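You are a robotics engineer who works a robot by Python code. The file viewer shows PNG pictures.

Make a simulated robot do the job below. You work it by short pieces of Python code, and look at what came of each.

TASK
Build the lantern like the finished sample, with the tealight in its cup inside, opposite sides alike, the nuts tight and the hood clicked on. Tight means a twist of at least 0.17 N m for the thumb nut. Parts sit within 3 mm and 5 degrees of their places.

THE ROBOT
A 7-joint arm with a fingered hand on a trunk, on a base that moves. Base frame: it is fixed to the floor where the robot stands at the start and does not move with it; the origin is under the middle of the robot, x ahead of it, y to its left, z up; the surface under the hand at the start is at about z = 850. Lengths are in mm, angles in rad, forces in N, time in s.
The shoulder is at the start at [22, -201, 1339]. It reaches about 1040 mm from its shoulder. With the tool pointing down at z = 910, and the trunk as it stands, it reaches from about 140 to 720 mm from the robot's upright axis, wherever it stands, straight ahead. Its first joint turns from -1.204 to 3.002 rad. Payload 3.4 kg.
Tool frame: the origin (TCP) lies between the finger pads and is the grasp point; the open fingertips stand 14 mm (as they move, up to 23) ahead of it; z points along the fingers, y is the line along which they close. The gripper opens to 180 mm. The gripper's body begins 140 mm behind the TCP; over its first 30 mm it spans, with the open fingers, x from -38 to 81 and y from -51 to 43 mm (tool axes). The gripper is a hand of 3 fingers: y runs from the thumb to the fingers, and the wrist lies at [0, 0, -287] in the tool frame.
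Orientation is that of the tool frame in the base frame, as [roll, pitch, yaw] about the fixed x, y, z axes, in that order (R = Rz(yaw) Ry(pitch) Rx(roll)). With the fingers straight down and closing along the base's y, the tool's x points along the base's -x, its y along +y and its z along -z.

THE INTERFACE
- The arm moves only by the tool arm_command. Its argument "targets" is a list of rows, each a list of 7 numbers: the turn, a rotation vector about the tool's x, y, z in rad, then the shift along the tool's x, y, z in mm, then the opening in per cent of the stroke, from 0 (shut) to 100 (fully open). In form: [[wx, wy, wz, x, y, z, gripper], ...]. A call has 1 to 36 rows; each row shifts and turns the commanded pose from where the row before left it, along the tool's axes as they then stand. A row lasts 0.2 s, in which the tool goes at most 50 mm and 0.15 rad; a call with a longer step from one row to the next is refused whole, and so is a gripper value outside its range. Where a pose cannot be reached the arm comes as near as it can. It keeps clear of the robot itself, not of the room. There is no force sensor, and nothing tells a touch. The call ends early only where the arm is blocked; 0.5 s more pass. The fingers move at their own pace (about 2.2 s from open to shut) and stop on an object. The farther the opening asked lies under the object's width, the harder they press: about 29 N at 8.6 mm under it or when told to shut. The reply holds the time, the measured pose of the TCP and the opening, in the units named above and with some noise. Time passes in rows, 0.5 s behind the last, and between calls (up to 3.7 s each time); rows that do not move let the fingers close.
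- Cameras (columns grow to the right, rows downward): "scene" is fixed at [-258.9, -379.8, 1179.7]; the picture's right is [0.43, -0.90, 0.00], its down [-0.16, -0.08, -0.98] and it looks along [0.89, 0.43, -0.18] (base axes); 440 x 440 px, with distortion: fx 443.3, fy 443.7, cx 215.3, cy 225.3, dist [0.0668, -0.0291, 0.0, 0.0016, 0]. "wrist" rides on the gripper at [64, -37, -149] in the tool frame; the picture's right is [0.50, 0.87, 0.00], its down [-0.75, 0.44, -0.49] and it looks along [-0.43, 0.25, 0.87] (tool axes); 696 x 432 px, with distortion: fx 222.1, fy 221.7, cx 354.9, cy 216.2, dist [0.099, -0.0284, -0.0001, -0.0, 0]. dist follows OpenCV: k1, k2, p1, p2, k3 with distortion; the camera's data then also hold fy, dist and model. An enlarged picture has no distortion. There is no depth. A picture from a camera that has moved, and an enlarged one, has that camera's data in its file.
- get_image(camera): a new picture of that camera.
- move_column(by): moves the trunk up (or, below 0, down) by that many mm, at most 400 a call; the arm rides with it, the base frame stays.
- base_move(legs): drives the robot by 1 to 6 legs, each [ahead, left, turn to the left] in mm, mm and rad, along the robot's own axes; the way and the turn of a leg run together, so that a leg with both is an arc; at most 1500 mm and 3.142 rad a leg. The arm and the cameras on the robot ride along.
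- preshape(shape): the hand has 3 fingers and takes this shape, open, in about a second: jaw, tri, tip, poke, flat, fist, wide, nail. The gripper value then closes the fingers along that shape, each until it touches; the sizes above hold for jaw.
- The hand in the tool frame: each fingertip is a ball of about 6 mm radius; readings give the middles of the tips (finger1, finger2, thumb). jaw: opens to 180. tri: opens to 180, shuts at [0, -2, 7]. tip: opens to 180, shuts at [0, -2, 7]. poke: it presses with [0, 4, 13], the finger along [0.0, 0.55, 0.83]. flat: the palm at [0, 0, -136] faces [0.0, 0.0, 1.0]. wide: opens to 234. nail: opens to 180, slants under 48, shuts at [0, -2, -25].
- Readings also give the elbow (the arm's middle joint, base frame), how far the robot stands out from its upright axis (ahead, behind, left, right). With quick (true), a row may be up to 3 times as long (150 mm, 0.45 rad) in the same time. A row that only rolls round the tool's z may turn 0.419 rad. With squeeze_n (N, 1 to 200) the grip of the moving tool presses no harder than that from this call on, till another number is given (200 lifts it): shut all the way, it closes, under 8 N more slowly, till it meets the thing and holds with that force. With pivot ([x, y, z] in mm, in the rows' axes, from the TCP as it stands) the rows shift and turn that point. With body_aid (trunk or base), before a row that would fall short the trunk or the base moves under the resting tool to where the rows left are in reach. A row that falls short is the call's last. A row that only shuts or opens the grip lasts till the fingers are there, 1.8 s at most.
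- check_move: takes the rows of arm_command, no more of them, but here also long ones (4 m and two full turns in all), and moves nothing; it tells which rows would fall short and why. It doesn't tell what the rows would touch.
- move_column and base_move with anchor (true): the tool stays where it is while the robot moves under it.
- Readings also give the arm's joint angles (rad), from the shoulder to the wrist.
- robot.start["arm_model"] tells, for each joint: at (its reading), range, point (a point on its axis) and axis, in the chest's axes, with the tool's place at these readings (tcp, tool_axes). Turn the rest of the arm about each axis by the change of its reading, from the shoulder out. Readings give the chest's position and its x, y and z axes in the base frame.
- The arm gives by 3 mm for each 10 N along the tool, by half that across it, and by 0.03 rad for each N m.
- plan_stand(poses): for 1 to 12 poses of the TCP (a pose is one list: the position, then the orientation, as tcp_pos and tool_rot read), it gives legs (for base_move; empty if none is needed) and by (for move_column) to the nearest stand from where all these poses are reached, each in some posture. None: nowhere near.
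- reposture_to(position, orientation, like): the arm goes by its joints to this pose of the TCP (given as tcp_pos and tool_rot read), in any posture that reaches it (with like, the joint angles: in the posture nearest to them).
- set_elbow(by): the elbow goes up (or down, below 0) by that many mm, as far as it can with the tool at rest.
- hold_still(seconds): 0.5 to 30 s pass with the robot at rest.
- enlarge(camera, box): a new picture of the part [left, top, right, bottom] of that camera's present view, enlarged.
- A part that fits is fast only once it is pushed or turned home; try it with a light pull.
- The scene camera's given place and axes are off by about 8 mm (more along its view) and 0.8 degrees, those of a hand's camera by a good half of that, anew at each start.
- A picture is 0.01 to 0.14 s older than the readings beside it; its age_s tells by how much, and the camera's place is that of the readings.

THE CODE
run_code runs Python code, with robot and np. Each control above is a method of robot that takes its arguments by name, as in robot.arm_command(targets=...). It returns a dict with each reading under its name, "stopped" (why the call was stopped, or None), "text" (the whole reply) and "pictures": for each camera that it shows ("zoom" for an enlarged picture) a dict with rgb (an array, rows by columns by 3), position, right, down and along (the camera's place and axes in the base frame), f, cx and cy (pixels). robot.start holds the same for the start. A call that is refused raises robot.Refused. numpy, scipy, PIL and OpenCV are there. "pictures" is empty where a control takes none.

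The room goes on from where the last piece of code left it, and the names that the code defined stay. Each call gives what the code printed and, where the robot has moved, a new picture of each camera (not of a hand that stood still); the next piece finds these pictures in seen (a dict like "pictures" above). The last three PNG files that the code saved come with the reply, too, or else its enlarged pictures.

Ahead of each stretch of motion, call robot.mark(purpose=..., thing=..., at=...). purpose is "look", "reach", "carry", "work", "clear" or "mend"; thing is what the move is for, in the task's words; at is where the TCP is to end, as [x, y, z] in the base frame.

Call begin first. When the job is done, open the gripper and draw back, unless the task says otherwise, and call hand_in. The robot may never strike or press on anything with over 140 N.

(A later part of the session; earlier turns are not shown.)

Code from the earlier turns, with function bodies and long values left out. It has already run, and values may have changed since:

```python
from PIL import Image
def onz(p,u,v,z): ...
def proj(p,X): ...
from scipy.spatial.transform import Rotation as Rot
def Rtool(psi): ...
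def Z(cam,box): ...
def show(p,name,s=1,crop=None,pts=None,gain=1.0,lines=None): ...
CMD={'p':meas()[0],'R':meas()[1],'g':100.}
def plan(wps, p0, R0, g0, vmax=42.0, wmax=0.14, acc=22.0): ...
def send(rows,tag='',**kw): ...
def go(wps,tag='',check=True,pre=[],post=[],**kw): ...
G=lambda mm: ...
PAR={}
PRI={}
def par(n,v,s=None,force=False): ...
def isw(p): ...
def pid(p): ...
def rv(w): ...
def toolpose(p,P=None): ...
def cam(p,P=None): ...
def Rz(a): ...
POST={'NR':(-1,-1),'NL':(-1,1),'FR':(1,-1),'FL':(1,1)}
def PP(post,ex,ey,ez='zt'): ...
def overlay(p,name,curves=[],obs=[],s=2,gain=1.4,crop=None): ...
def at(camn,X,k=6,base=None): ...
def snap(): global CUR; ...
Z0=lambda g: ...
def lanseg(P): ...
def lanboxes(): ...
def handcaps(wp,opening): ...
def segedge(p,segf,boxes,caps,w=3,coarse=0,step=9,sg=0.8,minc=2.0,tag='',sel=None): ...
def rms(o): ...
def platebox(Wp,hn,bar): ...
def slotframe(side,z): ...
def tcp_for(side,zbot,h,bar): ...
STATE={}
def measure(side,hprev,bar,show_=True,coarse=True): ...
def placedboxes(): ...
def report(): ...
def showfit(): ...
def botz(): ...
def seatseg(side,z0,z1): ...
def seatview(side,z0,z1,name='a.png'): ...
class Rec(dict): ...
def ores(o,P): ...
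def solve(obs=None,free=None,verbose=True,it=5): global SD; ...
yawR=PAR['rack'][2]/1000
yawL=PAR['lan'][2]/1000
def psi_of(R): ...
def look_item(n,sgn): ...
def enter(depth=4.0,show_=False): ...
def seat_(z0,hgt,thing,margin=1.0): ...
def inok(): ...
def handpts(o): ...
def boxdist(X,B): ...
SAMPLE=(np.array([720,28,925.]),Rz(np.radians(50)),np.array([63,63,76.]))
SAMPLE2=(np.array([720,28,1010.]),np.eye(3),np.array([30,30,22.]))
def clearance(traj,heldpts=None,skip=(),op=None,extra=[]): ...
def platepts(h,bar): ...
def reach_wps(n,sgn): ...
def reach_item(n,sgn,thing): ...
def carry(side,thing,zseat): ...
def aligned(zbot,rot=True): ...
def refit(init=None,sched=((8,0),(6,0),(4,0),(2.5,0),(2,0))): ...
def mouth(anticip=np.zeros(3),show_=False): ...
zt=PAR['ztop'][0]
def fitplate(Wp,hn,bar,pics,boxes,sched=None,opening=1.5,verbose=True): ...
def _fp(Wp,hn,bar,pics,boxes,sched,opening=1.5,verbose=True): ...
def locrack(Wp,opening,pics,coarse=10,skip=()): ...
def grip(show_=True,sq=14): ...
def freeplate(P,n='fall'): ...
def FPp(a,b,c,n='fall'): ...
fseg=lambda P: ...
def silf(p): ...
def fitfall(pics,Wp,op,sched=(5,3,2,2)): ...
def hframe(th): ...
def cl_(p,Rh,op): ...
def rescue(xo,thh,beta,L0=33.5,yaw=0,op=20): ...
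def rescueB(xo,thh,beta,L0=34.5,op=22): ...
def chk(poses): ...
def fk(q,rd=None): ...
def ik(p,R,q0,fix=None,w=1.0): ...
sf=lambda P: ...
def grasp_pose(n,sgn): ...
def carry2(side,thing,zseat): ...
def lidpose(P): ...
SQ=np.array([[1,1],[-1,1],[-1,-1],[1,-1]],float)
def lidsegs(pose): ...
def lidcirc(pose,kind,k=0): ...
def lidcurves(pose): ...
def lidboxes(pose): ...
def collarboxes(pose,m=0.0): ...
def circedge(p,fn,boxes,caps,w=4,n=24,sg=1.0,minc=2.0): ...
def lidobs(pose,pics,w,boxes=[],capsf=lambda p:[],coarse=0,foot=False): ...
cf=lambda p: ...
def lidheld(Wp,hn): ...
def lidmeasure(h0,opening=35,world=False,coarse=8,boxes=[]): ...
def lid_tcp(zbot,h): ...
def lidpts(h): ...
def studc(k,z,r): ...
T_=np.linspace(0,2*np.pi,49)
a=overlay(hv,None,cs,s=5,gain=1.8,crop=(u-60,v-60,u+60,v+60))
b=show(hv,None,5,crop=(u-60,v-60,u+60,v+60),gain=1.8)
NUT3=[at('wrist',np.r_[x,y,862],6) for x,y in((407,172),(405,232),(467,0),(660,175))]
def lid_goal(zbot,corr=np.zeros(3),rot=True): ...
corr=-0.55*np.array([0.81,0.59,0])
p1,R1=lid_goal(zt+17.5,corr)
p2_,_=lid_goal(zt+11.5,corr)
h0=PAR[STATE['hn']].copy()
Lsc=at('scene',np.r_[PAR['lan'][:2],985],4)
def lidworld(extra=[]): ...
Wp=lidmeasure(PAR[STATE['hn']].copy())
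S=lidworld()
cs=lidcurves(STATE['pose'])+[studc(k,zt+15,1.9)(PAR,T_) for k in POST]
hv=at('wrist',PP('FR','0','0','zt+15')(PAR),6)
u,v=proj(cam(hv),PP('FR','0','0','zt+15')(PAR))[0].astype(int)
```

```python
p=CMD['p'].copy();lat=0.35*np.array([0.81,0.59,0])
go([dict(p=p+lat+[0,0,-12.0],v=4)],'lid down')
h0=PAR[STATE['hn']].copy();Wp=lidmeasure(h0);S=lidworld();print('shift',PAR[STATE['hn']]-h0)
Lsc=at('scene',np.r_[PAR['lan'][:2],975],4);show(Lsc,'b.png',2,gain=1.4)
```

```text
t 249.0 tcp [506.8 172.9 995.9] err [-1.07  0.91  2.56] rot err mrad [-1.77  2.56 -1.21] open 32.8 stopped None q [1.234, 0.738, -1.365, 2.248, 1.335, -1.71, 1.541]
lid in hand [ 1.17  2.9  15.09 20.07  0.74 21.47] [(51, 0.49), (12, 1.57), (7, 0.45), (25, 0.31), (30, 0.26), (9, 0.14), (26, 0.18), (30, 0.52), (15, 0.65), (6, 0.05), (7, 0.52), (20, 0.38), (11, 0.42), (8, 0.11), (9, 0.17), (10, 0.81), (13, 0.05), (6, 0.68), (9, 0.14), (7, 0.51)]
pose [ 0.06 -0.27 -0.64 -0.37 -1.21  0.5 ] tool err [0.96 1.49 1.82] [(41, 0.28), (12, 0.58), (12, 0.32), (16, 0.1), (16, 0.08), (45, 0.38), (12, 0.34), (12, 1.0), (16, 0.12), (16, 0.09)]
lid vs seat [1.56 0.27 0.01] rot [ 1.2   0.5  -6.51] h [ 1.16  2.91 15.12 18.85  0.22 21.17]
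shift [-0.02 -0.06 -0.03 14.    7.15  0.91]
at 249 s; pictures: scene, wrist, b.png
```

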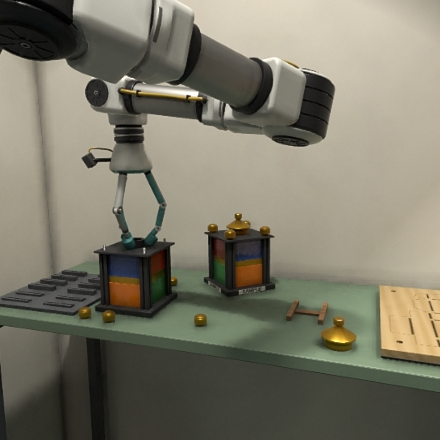

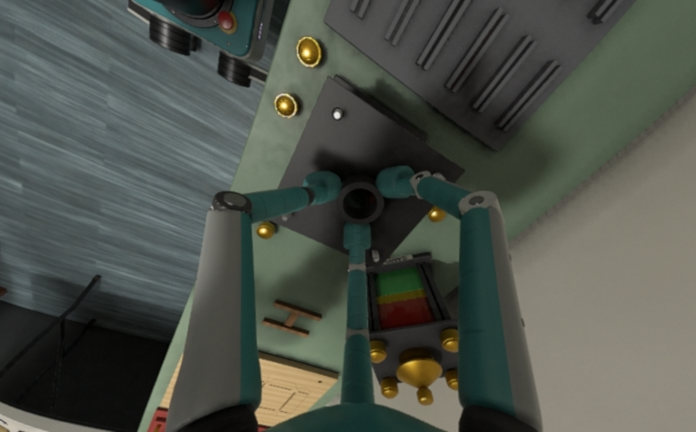

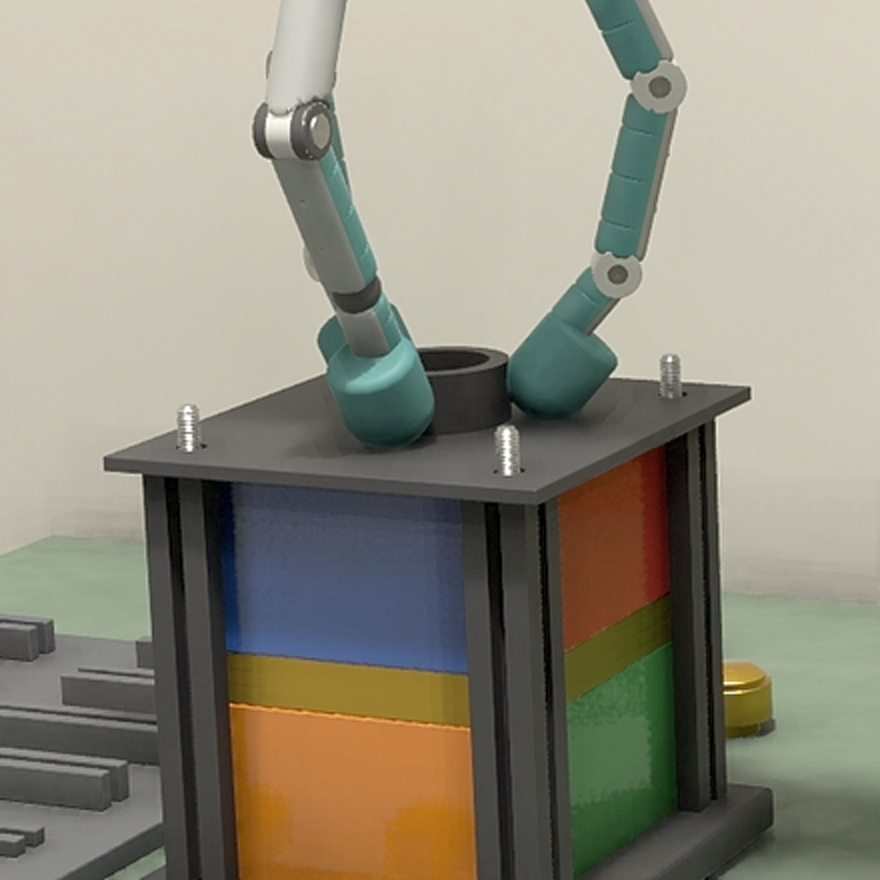

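```python
robot.mark(purpose='clear',thing='lid',at=CMD['p'].round(1).tolist())
send([Z0(G(48))],'release lid')
Wp=snap()
NUTXY=[(407,172),(405,232),(467,0),(660,175)]
NUT4=[at('wrist',np.r_[x,y,862],6) for x,y in NUTXY];NUTS=[at('scene',np.r_[x,y,862],6) for x,y in NUTXY]
def crop_at(p,X,r=70,s=3,gain=1.3,cs=[],obs=[]):
    u,v=proj(cam(p),X)[0].round().astype(int);H,Wd=p['rgb'].shape[:2];u=min(max(u,r),Wd-r);v=min(max(v,r),H-r)
    return overlay(p,None,cs,obs,s=s,gain=gain,crop=(u-r,v-r,u+r,v+r))
Image.fromarray(np.vstack([np.hstack([crop_at(p,np.r_[x,y,862],90,2) for p,(x,y) in zip(L,NUTXY)]) for L in(NUT4,NUTS)])).save('a.png')
Sn=at('scene',[655,5,992],6);show(Sn,'b.png',2.2,gain=1.3)
Sw=at('wrist',[720,28,990],4);show(Sw,'c.png',1.5,gain=1.3)
```

```text
t 250.8 tcp [506.8 172.7 993.5] err [-1.07  0.71  0.16] rot err mrad [-1.77  2.56 -1.21] open 46.9 stopped None q [1.232, 0.74, -1.365, 2.25, 1.333, -1.709, 1.541]
at 251 s; pictures: scene, wrist, a.png, b.png, c.png
```

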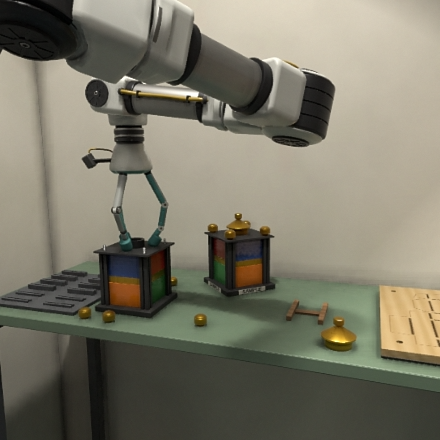

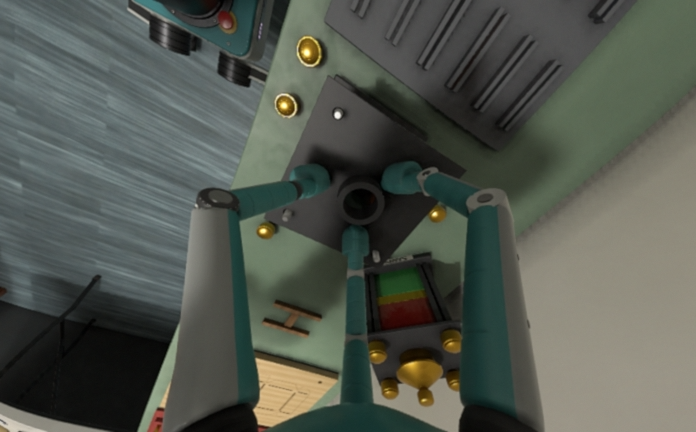

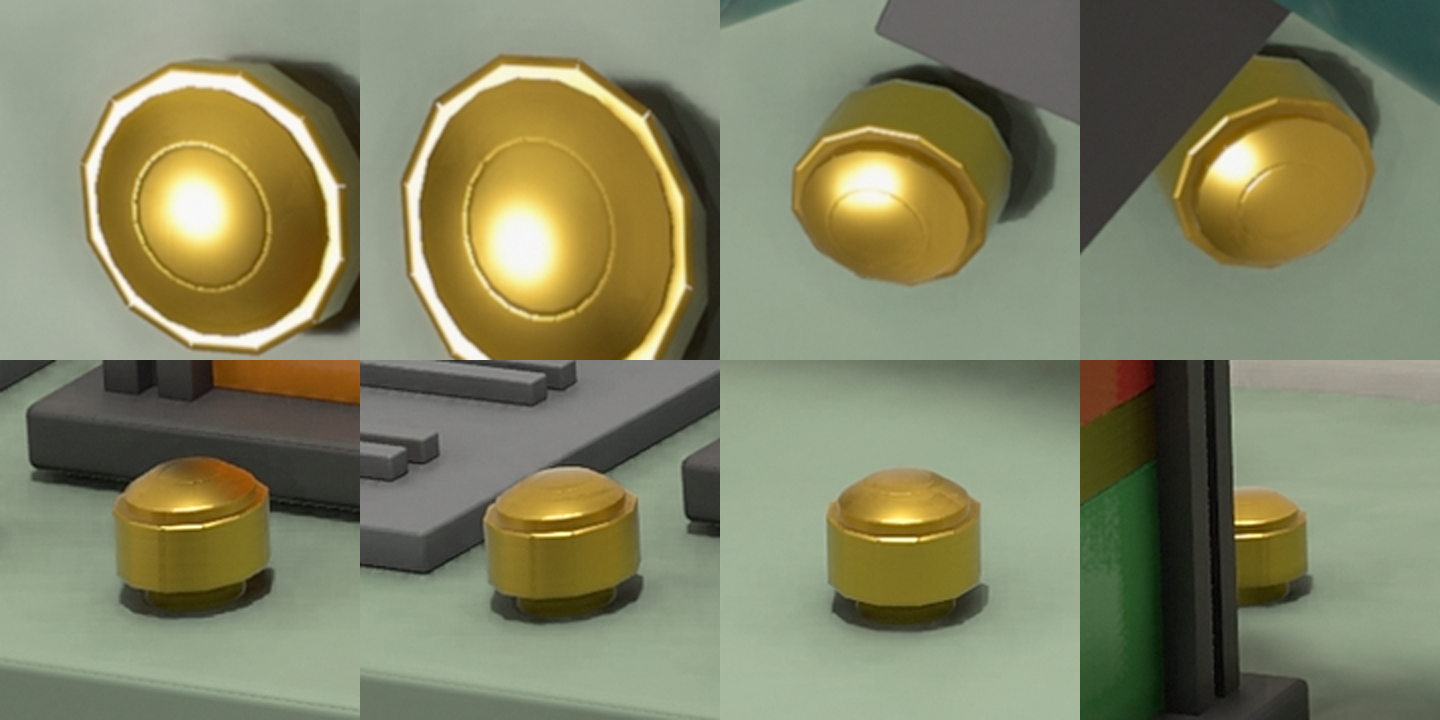

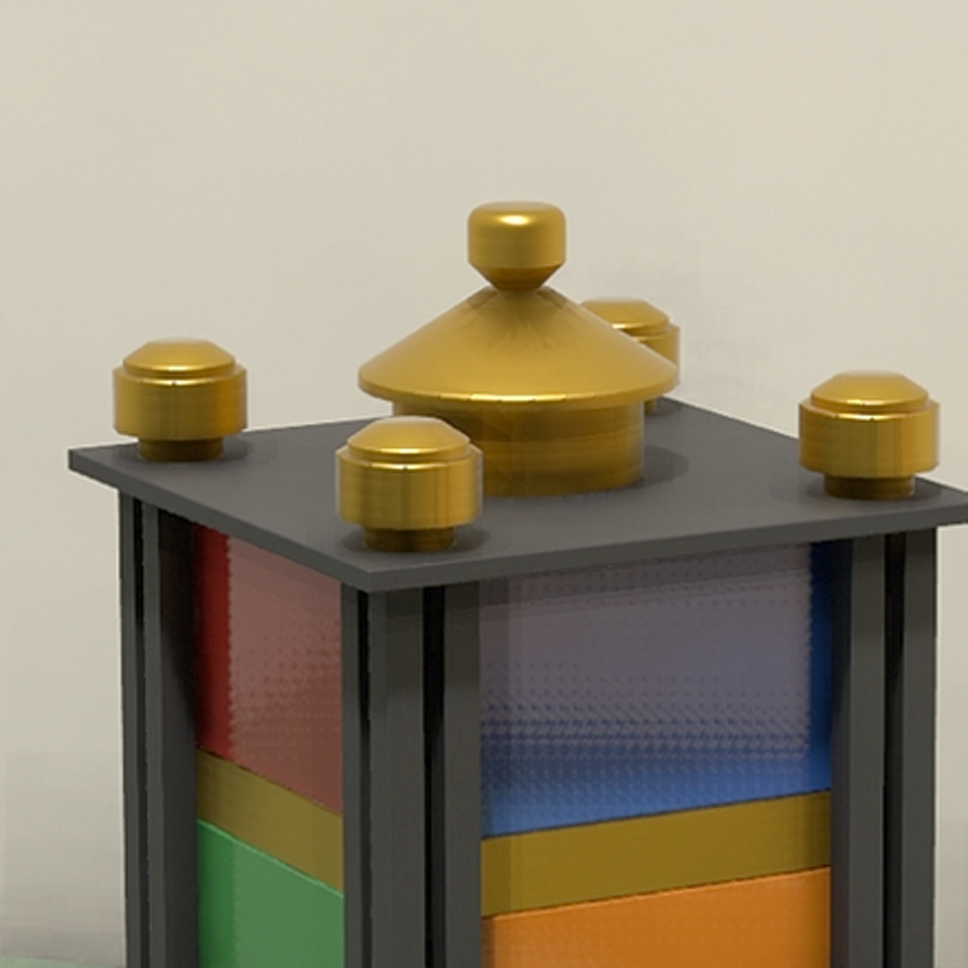

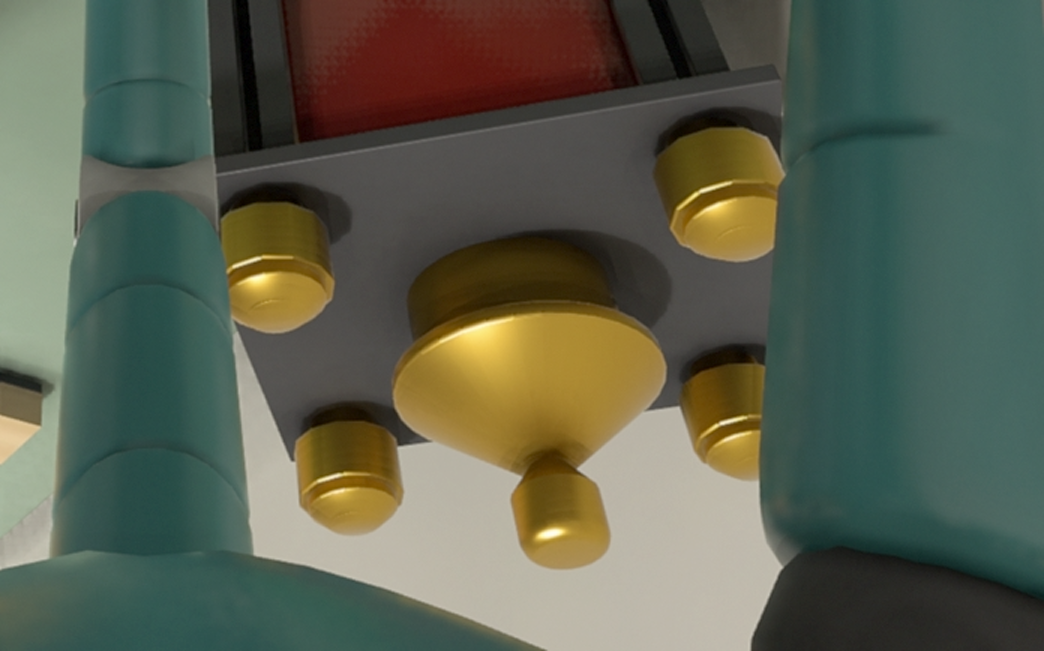

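```python
Wp=CUR['wrist']
# lid on lantern
par('lid',np.r_[PAR['lan'][:2],zt+PAR['lt'][0],0,0,PAR['lan'][2]],[1,1,0.2,1,1,8],force=True);par('lan',PAR['lan'].copy(),[1.5,1.5,15],force=True);lan0=PAR['lan'].copy()
o,R=lidpose(PAR)
SP=[at('scene',PP(k,'0','0','zb+45')(PAR),5) for k in('NL','NR','FR')];SL=[at('scene',o+R@[-45,30,0],6),at('scene',o+R@[20,-40,0],6)]
BX=lanboxes()+placedboxes()+lidboxes(lidpose)
for w,c in((3,5),(3,0),(2,0)):
    E=[e for e in[segedge(p,lanseg,BX,[],w,c,sg=1.5) for p in SP] if e];solve(E,['lan'],False)
print('lantern moved by',PAR['lan']-lan0,[rms(e) for e in E])
overlay(SP[1],'a.png',list(lanseg(PAR)),E,s=2)
```

```text
lantern moved by [-0.11  0.    0.42] [(142, 0.12), (211, 0.14), (160, 0.13)]
at 251 s; pictures: a.png
```

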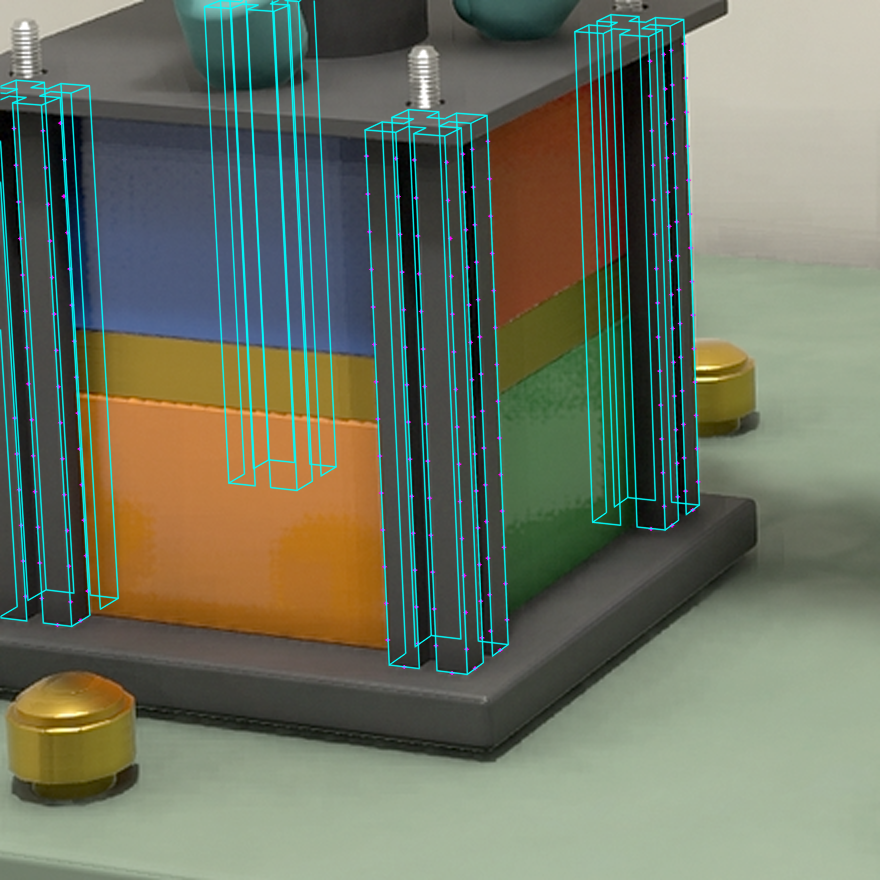

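```python
PAR['lan']=lan0.copy()
La=at('wrist',o,2);Lh=[at('wrist',o+R@np.r_[SQ[k]*50,0],5) for k in range(4)];Lc=at('wrist',o+R@[0,0,14],5)
par('rtip',2.05,0.3,force=True)
def tipc(k): return lambda P,t:PP(k,'0','0','0')(P)+[0,0,P['ztop'][0]+P['hs'][0]]+P['rtip'][0]*np.c_[np.cos(t),np.sin(t),0*t]
def studboxes(): return [(PP(k,'0','0','zt+9')(PAR),Rz(yawL),np.array([3.3,3.3,5.8])) for k in POST]
CPS=handcaps(Wp,47)
for w,c in((3,12),(5,0),(3,0),(2,0)):
    E=lidobs(lidpose,[La,Lc]+Lh+SL,w,studboxes(),lambda p:CPS,coarse=c)
    if not c: E+=[e for e in[circedge(p,tipc(k),[],CPS,w+1,12,sg=0.6) for p in Lh for k in POST] if e]
    solve(E,['lid',pid(Wp)]+(['rtip'] if w==2 else []),False)
print(PAR['lid']-np.r_[PAR['lan'][:2],zt+PAR['lt'][0],0,0,PAR['lan'][2]],PAR[pid(Wp)],PAR['rtip'],[rms(e) for e in E])
cs=lidcurves(lidpose)+[tipc(k)(PAR,T_) for k in POST]
Image.fromarray(np.hstack([crop_at(Lh[i],PP(k,'0','0','zt+12')(PAR),60,3,1.6,cs,E) for i,k in((1,'NL'),(2,'NR'),(3,'FR'))])).save('a.png')
# nuts
for n,v,s in(('nr',12.3,1),('n0',4.5,1),('n1',15,1.5),('nf',7.6,1),('nd',5.6,1),('n2',19.5,1.5)): par(n,v,s,force=True)
A12=np.arange(12)*np.pi/6
def nutpose(n): return lambda P:(P[n][:3],rv(np.r_[P[n][3:5],0]/1000)@Rz(P[n][5]/1000))
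def nutsegs(pose):
    def f(P):
        o,R=pose(P);q=P['nr'][0]*np.c_[np.cos(A12),np.sin(A12)]
        T=np.c_[q,np.full(12,P['n1'][0])];B=np.c_[q,np.full(12,P['n0'][0])]
        return np.concatenate([np.stack([T,np.roll(T,-1,0)],1),np.stack([B,np.roll(B,-1,0)],1),np.stack([T,B],1)])@R.T+o
    return f
def nutcirc(pose,kind):
    def f(P,t):
        o,R=pose(P);r,z={'ring':(P['nd'][0],P['n2'][0]),'foot':(P['nf'][0],0)}[kind]
        return np.c_[r*np.cos(t),r*np.sin(t),z+0*t]@R.T+o
    return f
def nutcurves(pose): return list(nutsegs(pose)(PAR))+[nutcirc(pose,k)(PAR,T_) for k in('ring','foot')]
for i,(x,y) in enumerate(NUTXY):
    cw,cs_=cam(NUT4[i]),cam(NUTS[i])
    par('nut%d'%i,[x,y,851.1,0,0,0],[6,6,0.3,0.1,0.1,500],force=True)
pts=[(203,215),(538-360,228),(876-720,228),(1290-1080,215)]
for i,(u,v) in enumerate(pts):
    c=cam(NUT4[i]);u0,v0=proj(c,np.r_[NUTXY[i],862])[0].round();X=onz(c,u0-90+u/2,v0-90+v/2,870.6);PAR['nut%d'%i][:2]=X[:2];PRI['nut%d'%i][0][:2]=X[:2];print(X)
def nutsheet(name,E=[]):
    Image.fromarray(np.vstack([np.hstack([crop_at(p,PAR['nut%d'%i][:3]+[0,0,11],90,2,1.3,nutcurves(nutpose('nut%d'%i)),E) for i,p in enumerate(L)]) for L in(NUT4,NUTS)])).save(name)
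nutsheet('b.png')
```

```text
[-0.31 -0.39  0.34  0.18  0.55 -5.12] [-0.32  0.62  0.9   0.02 -0.57 -0.16] [2.02] [(53, 0.42), (26, 0.25), (30, 0.23), (9, 0.45), (28, 0.17), (30, 0.54), (15, 0.59), (7, 0.14), (5, 0.73), (20, 0.45), (9, 0.24), (9, 0.3), (10, 0.61), (13, 0.33), (11, 0.19), (9, 0.57), (38, 0.28), (3, 0.28), (4, 0.22), (17, 0.18), (18, 0.29), (43, 0.46), (4, 0.14), (6, 0.43), (17, 0.17), (18, 0.07), (12, 0.07), (12, 0.16), (12, 0.16)]
[411.48 172.53 870.6 ]
[408.04 229.22 870.6 ]
[467.39  -1.67 870.6 ]
[660.62 175.52 870.6 ]
at 251 s; pictures: a.png, b.png
```

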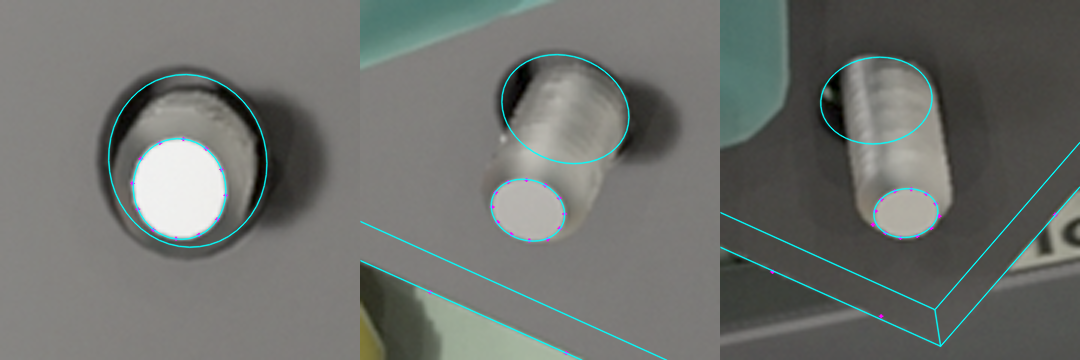

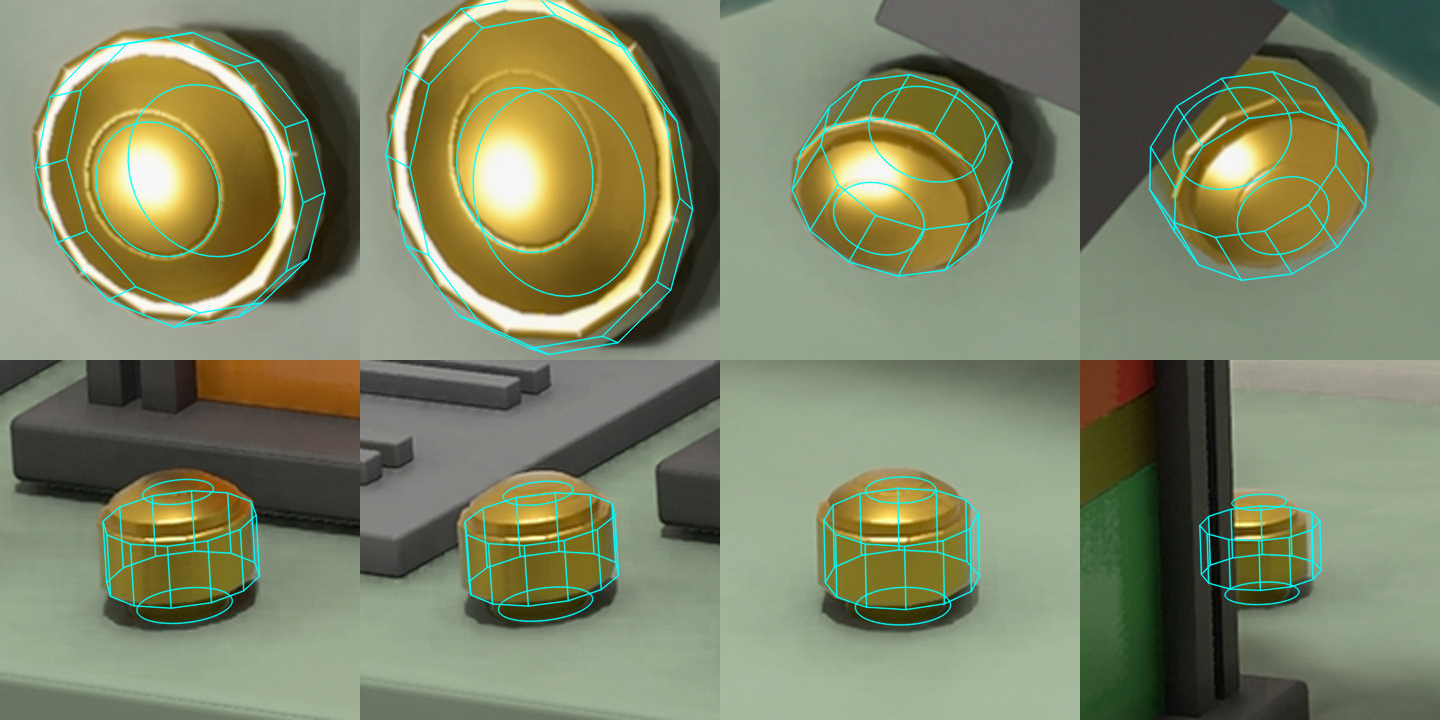

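```python
def nutboxes(pose):
    o,R=pose(PAR);r=PAR['nr'][0]-0.25;n0,n1=PAR['n0'][0],PAR['n1'][0]
    B=[(o+R@[0,0,(n0+n1)/2],R@Rz(a+np.pi/12),np.array([r*np.cos(np.pi/12),r*np.sin(np.pi/12),(n1-n0)/2-0.15])) for a in np.arange(6)*np.pi/6]
    for rr,z0,z1 in((10.6,n1,n1+2),(8.5,n1+2,n1+3.2),(6.0,n1+3.2,PAR['n2'][0]-0.3),(PAR['nf'][0]-0.3,0.2,n0)):
        B+=[(o+R@[0,0,(z0+z1)/2],R@Rz(a),np.array([rr*np.cos(np.pi/8),rr*np.sin(np.pi/8),abs(z1-z0)/2])) for a in np.arange(4)*np.pi/4]
    return B
def nutsel(p,pose):
    # outline edges only: silhouette of the prism (front and back faces differ), and top rim
    c=cam(p)['position'];o,R=pose(PAR);cl=R.T@(c-o);am_=A12+np.pi/12
    front=cl[0]*np.cos(am_)+cl[1]*np.sin(am_)>PAR['nr'][0]*np.cos(np.pi/12)
    steep=cl[2]/np.hypot(*cl[:2])>3
    ok=np.r_[~front|(not steep),front,front!=np.roll(front,1)]
    return lambda i:ok[i]
def nutobs(pose,pics,w,boxes=[],caps=[],coarse=0,ring=True):
    E=[]
    for p in pics:
        B=nutboxes(pose)+boxes
        E.append(segedge(p,nutsegs(pose),B,caps,w,coarse,sg=1.0,step=7,sel=nutsel(p,pose)))
        if coarse: continue
        if isw(p) and ring: E.append(circedge(p,nutcirc(pose,'ring'),boxes,caps,min(w,3),24,sg=1.0))
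        if not isw(p): E.append(circedge(p,nutcirc(pose,'foot'),B,caps,min(w,3),24,sg=2.5))
    return [e for e in E if e]
for k,v in(('n1',16.3),('n2',20.8),('n0',4.8),('nd',6.0)): par(k,v,1,force=True)
OCC=lanboxes()+placedboxes()+lidboxes(lidpose)
def score(E): return sum(np.exp(-0.5*(resid(e)/0.6)**2).sum() for e in E)
def resid(o):
    q=proj(cam(o[0]),o[1](PAR));n=len(q)//2;A,B=q[:n],q[n:];t=B-A;t/=np.linalg.norm(t,axis=1)[:,None]
    return (o[2]-A)[:,0]*t[:,1]-(o[2]-A)[:,1]*t[:,0]
for i in range(4):
    n='nut%d'%i;pose=nutpose(n);p0=PAR[n].copy();best=(-1,None)
    for th in np.arange(0,523,87):
        PAR[n]=p0.copy();PAR[n][5]=th;PRI[n][0][5]=th
        for w,c in((3,8),(4,0),(3,0)):
            E=nutobs(pose,[NUT4[i],NUTS[i]],w,OCC,CPS,c);solve(E,[n],False)
        s=score(E)
        if s>best[0]: best=(s,PAR[n].copy())
    PAR[n]=best[1];PRI[n][0][5]=PAR[n][5];print(n,best)
for w in(3,2.5,2):
    E=sum([nutobs(nutpose('nut%d'%i),[NUT4[i],NUTS[i]],w,OCC,CPS) for i in range(4)],[]);solve(E,['nut%d'%i for i in range(4)]+['nr','n0','n1','nf','nd','n2'],False)
print({k:PAR[k].round(2) for k in ['nut%d'%i for i in range(4)]+['nr','n0','n1','nf','nd','n2']},[rms(e) for e in E]);nutsheet('b.png',E)
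```

```text
nut0 (np.float64(71.54665840486382), array([411.51, 173.2 , 851.1 ,  -0.  ,   0.  , 283.7 ]))
nut1 (np.float64(73.22825110789427), array([408.12, 230.04, 851.01,   0.  ,  -0.  , 344.12]))
nut2 (np.float64(74.85078601535663), array([467.19,  -0.5 , 851.08,  -0.  ,  -0.  , 660.85]))
nut3 (np.float64(29.04795055699776), array([ 658.85,  177.04,  851.11,    0.  ,    0.  , -155.89]))
{'nut0': array([411.54, 173.18, 851.13,   0.  ,   0.  , 289.98]), 'nut1': array([408.12, 230.05, 851.05,  -0.  ,  -0.  , 340.06]), 'nut2': array([467.17,  -0.5 , 851.08,  -0.  ,  -0.  , 654.81]), 'nut3': array([ 658.85,  177.06,  851.06,    0.  ,    0.  , -224.34]), 'nr': array([12.27]), 'n0': array([4.87]), 'n1': array([16.22]), 'nf': array([7.5]), 'nd': array([6.04]), 'n2': array([21.02])} [(50, 0.4), (24, 0.49), (26, 0.23), (14, 0.61), (60, 0.35), (24, 0.4), (26, 0.2), (14, 0.42), (47, 0.44), (14, 0.84), (26, 0.14), (15, 0.24), (29, 0.94), (6, 0.09), (10, 0.34), (9, 1.03)]
at 251 s; pictures: b.png
```

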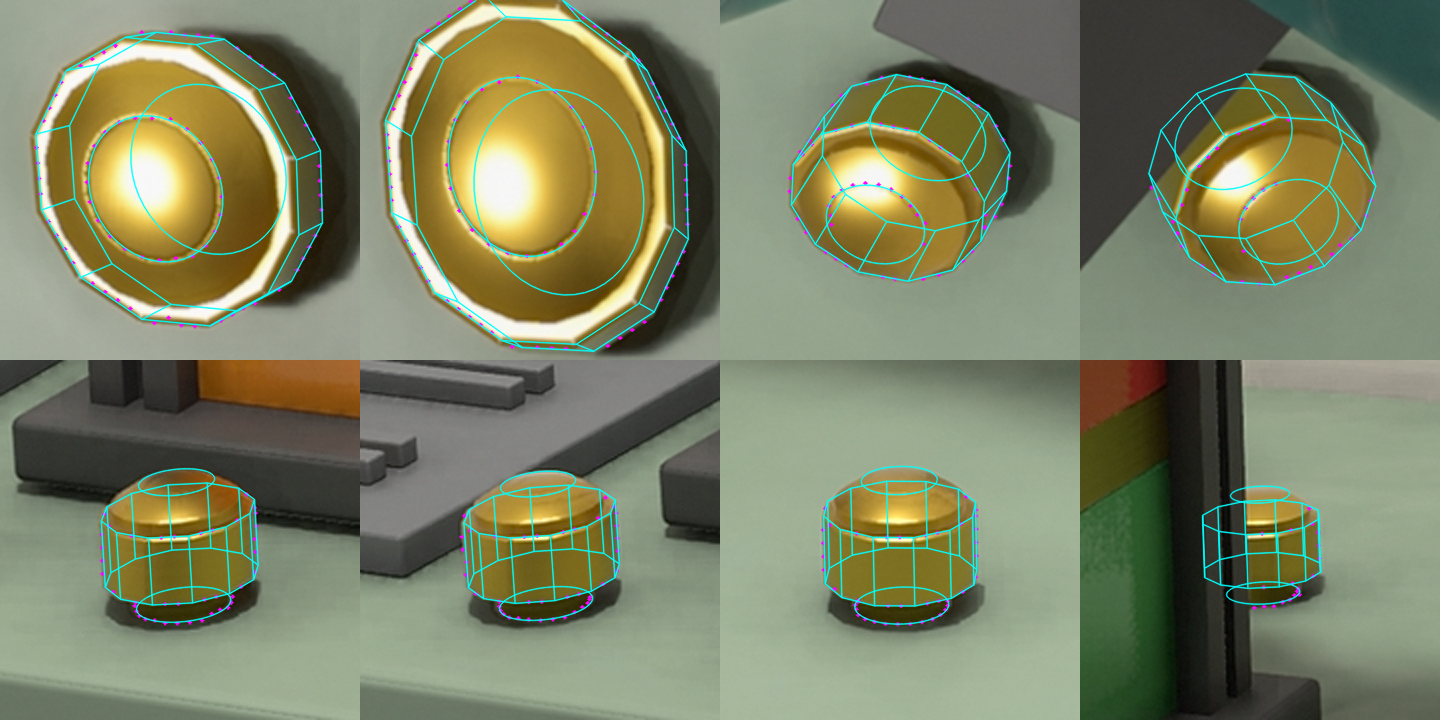

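```python
RB=[(np.r_[PAR['rack'][:2],855.5],Rz(yawR),np.array([145,112,4.6]))]
BASEB=[(np.r_[PAR['lan'][:2],858.3],Rz(yawL),np.array([66,66,7.2]))]
ONTAB=[0,1,2,3];ONSTUD={}
def nutbox(c): return [(np.array(c)+[0,0,11],Rz(a),np.array([11.6,4.8,11])) for a in np.arange(4)*np.pi/4]
def worldboxes(skip=None,skipstud=None):
    B=lanboxes()+placedboxes()+lidboxes(lidpose)+collarboxes(lidpose)+RB+BASEB+[SAMPLE,SAMPLE2]
    for i in ONTAB:
        if i!=skip: B+=nutbox(PAR['nut%d'%i][:3])
    for k,z in ONSTUD.items():
        if k!=skipstud: B+=nutbox(PP(k,'0','0','0')(PAR)+[0,0,z])
    return B
def cl2(traj,B,held=None,op=None,start=None):
    out=[];pp,RR=start or (CMD['p'],CMD['R'])
    for p,R,g in traj:
        m=1e3
        for u in (0.25,0.5,0.75,1):
            pu=pp+(p-pp)*u;Ru=RR@rv(u*Rot.from_matrix(RR.T@R).as_rotvec());S=handpts(max(g*1.8,2) if op is None else op)
            if held is not None: S=np.r_[S,held]
            X=S[:,:3]@Ru.T+pu;m=min(m,min((boxdist(X,b)-S[:,3]).min() for b in B))
        out.append(round(m));pp,RR=p,R
    return out
for i in range(4):
    n=PAR['nut%d'%i];B=worldboxes(i);res=[]
    for k in range(-7,6):
        psi=n[5]/1000%(np.pi/6)+np.pi/12+k*np.pi/6;R=Rtool(psi);m=[]
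        for dz in(0,20,40,80):
            X=handpts(36);m.append(round(min((boxdist(X[:,:3]@R.T+n[:3]+[0,0,17.5+dz],b)-X[:,3]).min() for b in B)))
        res.append((round(np.degrees(psi)),m))
    print(i,res)
overlay(CUR['wrist'],'a.png',[np.array([b[0]+b[1]@(b[2]*[x,y,1]) for x,y in list(SQ)+[SQ[0]]]) for b in RB+BASEB],s=1.5)
```

```text
0 [(-178, [-10, -10, -9, -9]), (-148, [-10, -10, -10, -9]), (-118, [-10, -10, -10, -9]), (-88, [1, -3, -7, -1]), (-58, [-10, -10, -9, -9]), (-28, [-10, -10, -10, -9]), (2, [-10, -10, -10, -9]), (32, [1, -3, -7, -1]), (62, [-10, -10, -8, -7]), (92, [-10, -10, -10, -8]), (122, [-10, -10, -10, -8]), (152, [1, -4, -8, 3]), (182, [-10, -10, -9, -9])]
1 [(-176, [-11, -11, -11, -11]), (-146, [-5, -6, -6, -6]), (-116, [3, 16, 23, 20]), (-86, [0, -1, -5, 0]), (-56, [-11, -11, -11, -11]), (-26, [-5, -6, -6, -6]), (4, [7, 16, 23, 20]), (34, [0, -2, -6, 5]), (64, [-10, -10, -10, -8]), (94, [-5, -6, -6, -5]), (124, [3, 16, 23, 15]), (154, [0, -1, -5, 0]), (184, [-11, -11, -11, -11])]
2 [(-187, [43, 39, 36, 50]), (-157, [45, 43, 40, 53]), (-127, [32, 47, 63, 74]), (-97, [36, 52, 53, 60]), (-67, [45, 41, 38, 46]), (-37, [51, 44, 42, 49]), (-7, [72, 71, 70, 72]), (23, [62, 55, 53, 60]), (53, [45, 41, 38, 46]), (83, [51, 44, 42, 49]), (113, [72, 71, 70, 72]), (143, [61, 54, 52, 63]), (173, [43, 39, 36, 50])]
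3 [(-178, [22, 22, 22, 25]), (-148, [49, 46, 43, 48]), (-118, [29, 28, 24, 32]), (-88, [11, 11, 11, 15]), (-58, [22, 22, 20, 25]), (-28, [21, 41, 42, 52]), (2, [21, 28, 26, 32]), (32, [10, 10, 10, 17]), (62, [14, 22, 22, 26]), (92, [0, 20, 39, 48]), (122, [12, 27, 26, 32]), (152, [11, 11, 11, 15]), (182, [22, 22, 22, 25])]
at 251 s; pictures: a.png
```

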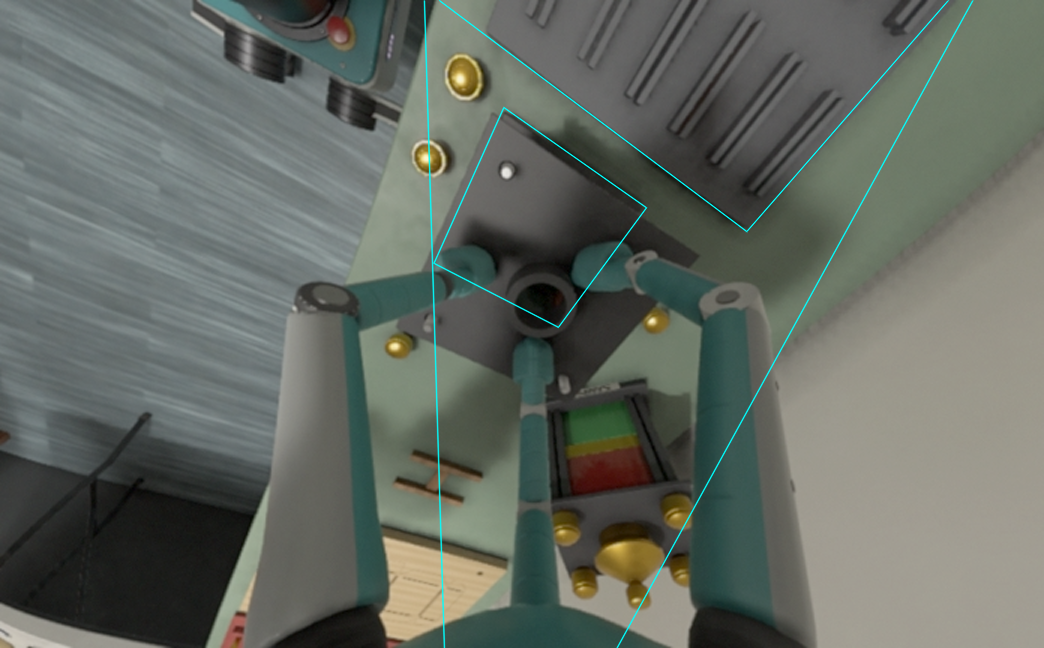

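```python
RB=[(np.r_[PAR['rack'][:2],855.5]+Rz(yawR)@[19,0,0],Rz(yawR),np.array([127,112,4.6]))]
def flatpsi(i,near):
    b=PAR['nut%d'%i][5]/1000+np.pi/12;return b+np.round((near-b)/(np.pi/6))*np.pi/6
def nutgrasp(i): return PAR['nut%d'%i][:3]+[0,0,17.5]
def psiof(R): return np.arctan2(-R[1,0],-R[0,0])
PSI=dict(v=psiof(CMD['R']))
def look_nut(i,opening=36):
    Wp=snap();n='nut%d'%i;pose=nutpose(n);wa=at('wrist',PAR[n][:3]+[0,0,12],6);CP=handcaps(Wp,opening)
    for w,c in((3,22),(5,0),(3,0),(2.5,0)):
        E=nutobs(pose,[wa],w,[],CP,c);solve(E,[pid(Wp)],False)
    pt,Rt=toolpose(Wp);pg=nutgrasp(i)
    print('pose',PAR[pid(Wp)],[rms(e) for e in E],'tool err',pt-CMD['p'],'to go',pg-pt)
    STATE.update(nut=i,dgrasp=pg-pt,W=Wp);overlay(wa,'a.png',nutcurves(pose),E,s=1.5);show(at('scene',pg),'b.png',1.5,gain=1.3)
i=1;psi=flatpsi(i,0.08);pg=nutgrasp(i);e=pg+[0.8,-0.5,3.5];p=CMD['p'].copy();Rg=Rtool(psi)
wps=[dict(p=p+[0,0,34],v=20,r=12),dict(p=np.r_[e[:2],1028],R=Rg,g=G(36),r=35),dict(p=e+[0,0,30],r=5),dict(p=e,v=12)]
tr=plan(wps,CMD['p'],CMD['R'],CMD['g']);cl=cl2(tr,worldboxes(i));print(len(tr),cl);assert min(cl[1:])>=4
robot.mark(purpose='reach',thing='thumb nut',at=pg.round(1).tolist())
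go(wps,'reach nut1');PSI['v']=psi;look_nut(i)
```

```text
20 [2, 4, 16, 18, 18, 18, 18, 19, 24, 23, 23, 23, 24, 21, 12, 18, 23, 18, 10, 7]
t 255.3 tcp [408.2 232.6 873.7] err [-0.72  3.05  1.65] rot err mrad [ 2.66 -0.79  0.33] open 35.9 stopped None q [1.1, 0.585, -1.658, 2.279, 1.037, -1.569, 0.26]
pose [ 1.8   1.27 -1.95 -0.39  0.73  0.02] [(97, 0.61), (7, 1.74)] tool err [-0.   2.6 -0.3] to go [-0.8 -2.1 -3.2]
at 255 s; pictures: scene, wrist, a.png, b.png
```

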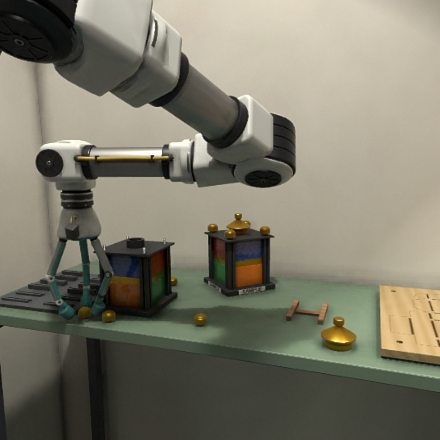

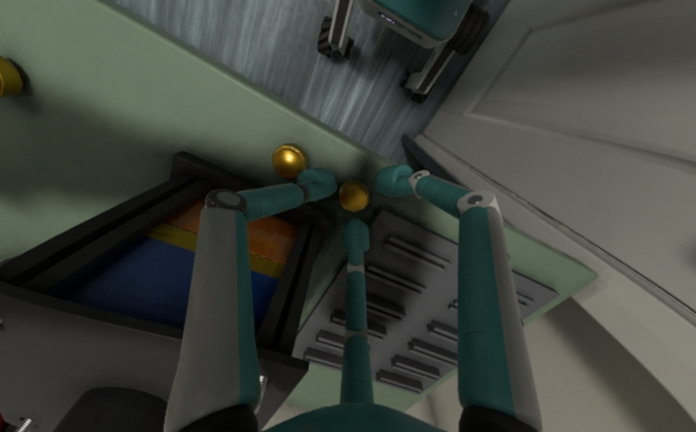

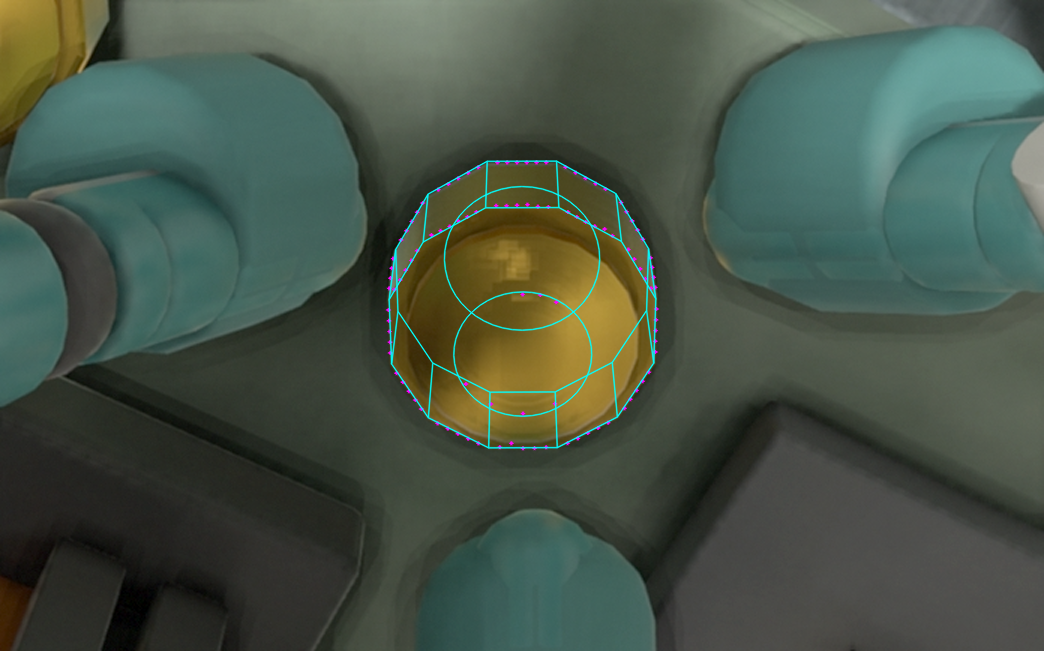

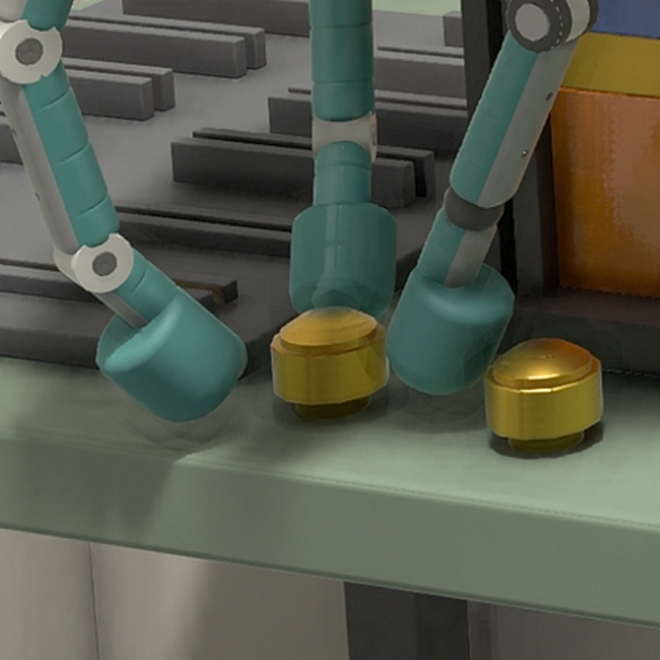

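```python
def locposts(Wp,opening,coarse=12,extra=[]):
    c0=cam(Wp);pp=[]
    for k in POST:
        X=PP(k,'0','0','zb+40')(PAR);u,v=proj(c0,X)[0]
        if (X-c0['position'])@c0['along']>60 and 0<u<696 and 0<v<432: pp.append(at('wrist',X,3))
    BX=lanboxes()+placedboxes()+lidboxes(lidpose);CP=handcaps(Wp,opening)
    for w,c in((3,coarse),(3,0),(2,0)):
        E=[e for e in[segedge(p,lanseg,BX,CP,w,c,sg=2.0,step=14) for p in pp] if e];solve(E+extra,[pid(Wp)],False)
    return E
Wp=STATE['W'];PAR[pid(Wp)][:]=0
EP=locposts(Wp,36);print(PAR[pid(Wp)],[rms(e) for e in EP])
n='nut1';pose=nutpose(n);wa=at('wrist',PAR[n][:3]+[0,0,12],6);sa=at('scene',PAR[n][:3]+[0,0,12],6);CP=handcaps(Wp,36)
par('nut1',PAR['nut1'].copy(),[0.4,0.4,0.15,0.1,0.1,100],force=True)
for w,c in((3,12),(4,0),(3,0),(2.5,0)):
    E=nutobs(pose,[wa,sa],w,[],CP,c,ring=False);solve(E+EP,[pid(Wp),n,'nr','n0','n1'],False)
print(PAR[pid(Wp)],PAR[n],PAR['nr'],PAR['n0'],PAR['n1'],[rms(e) for e in E+EP]);pt,Rt=toolpose(Wp);print(pt-CMD['p'],nutgrasp(1)-pt)
overlay(wa,'a.png',nutcurves(pose),E,s=1.5)
```

```text
[ 0.33  0.48 -0.62  0.31  0.45  0.25] [(53, 0.4), (65, 0.68), (19, 0.53), (35, 0.53)]
[ 0.46  0.57  0.01  0.67  0.69 -0.88] [407.48 229.84 851.09   0.    -0.   337.31] [12.51] [5.38] [16.3] [(98, 0.21), (16, 0.28), (14, 0.61), (53, 0.35), (65, 0.72), (19, 0.43), (35, 0.54)]
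[-1.34  1.9   1.66] [-0.1  -1.61 -5.11]
at 255 s; pictures: a.png
```

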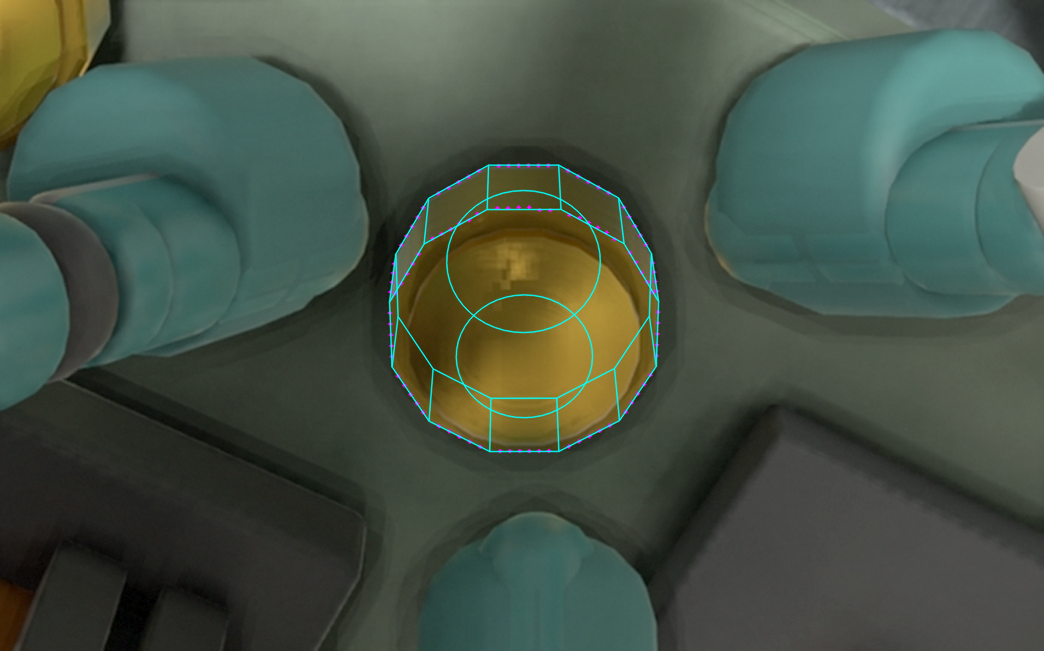

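```python
FLIP=Rtool(0).T
def nutheld(Wp,hn):
    def pose(P):
        pt,Rt=toolpose(Wp,P);h=P[hn]
        return pt+Rt@h[:3],Rt@rv(np.r_[h[3:5],0]/1000)@FLIP@Rz(h[5]/1000)
    return pose
def nutmeasure(h0,opening=21,sig=(2,2,1.0,30,30,150),scene=True,Wp=None,coarse=14,extra=[],occ=[]):
    Wp=Wp or snap();hn='h_'+pid(Wp);par(hn,h0,list(sig),force=True);pose=nutheld(Wp,hn);o,R=pose(PAR)
    wa=at('wrist',o+R@[0,0,12],6);sa=at('scene',o+R@[0,0,8],6);CP=handcaps(Wp,opening)
    for w,c in((3,coarse),(4,0),(3,0),(2.5,0)):
        E=nutobs(pose,[wa],w,[],CP,c,ring=False);solve(E,[hn],False)
    if scene:
        for w in(4,2.5):
            ES=nutobs(pose,[sa],w,occ,CP,0);solve(E+ES+extra,[hn]+([pid(Wp)] if extra else []),False)
        E=E+ES
    print('nut in hand',PAR[hn],[rms(e) for e in E])
    STATE.update(W=Wp,hn=hn,pose=pose,EW=E,pics=[wa,sa]);return Wp
def nutshow(cs=[]):
    wa,sa=STATE['pics'];pose=STATE['pose'];X=pose(PAR)[0]+[0,0,10];C=nutcurves(pose)+cs
    Image.fromarray(np.vstack([np.hstack([crop_at(wa,X,170,1.6,1.5,C,STATE['EW']),crop_at(sa,X,136,2,1.3,C,STATE['EW'])]),np.hstack([crop_at(wa,X,170,1.6,1.5),crop_at(sa,X,136,2,1.3)])])).save('a.png')
d=nutgrasp(1)-pt
r=go([dict(p=CMD['p']+d,v=5,g=G(32))],'grip nut1',post=[Z0(0)],squeeze_n=10);print(r['fingertips'])
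Wp=snap();EP=locposts(Wp,21);print(PAR[pid(Wp)],toolpose(Wp)[0]-CMD['p'])
nutmeasure([0,0,17.5,0,0,262],Wp=Wp,extra=EP);nutshow()
```

```text
t 257.1 tcp [408.2 229.5 867.7] err [-0.63  1.56  0.77] rot err mrad [ 2.66 -0.79  0.33] open 22.5 stopped None q [1.091, 0.59, -1.667, 2.272, 1.023, -1.559, 0.253]
[[14.2, 8.5, 7.1], [-14.8, 8.2, 6.8], [-0.1, -16.2, 6.9]]
[ 0.37 -0.98 -0.44 -0.2   0.52  0.01] [-0.85  1.43  0.  ]
nut in hand [ -0.15   0.3   15.88  20.4   -7.54 272.86] [(63, 0.13), (9, 0.31), (9, 0.45)]
at 257 s; pictures: scene, wrist, a.png
```

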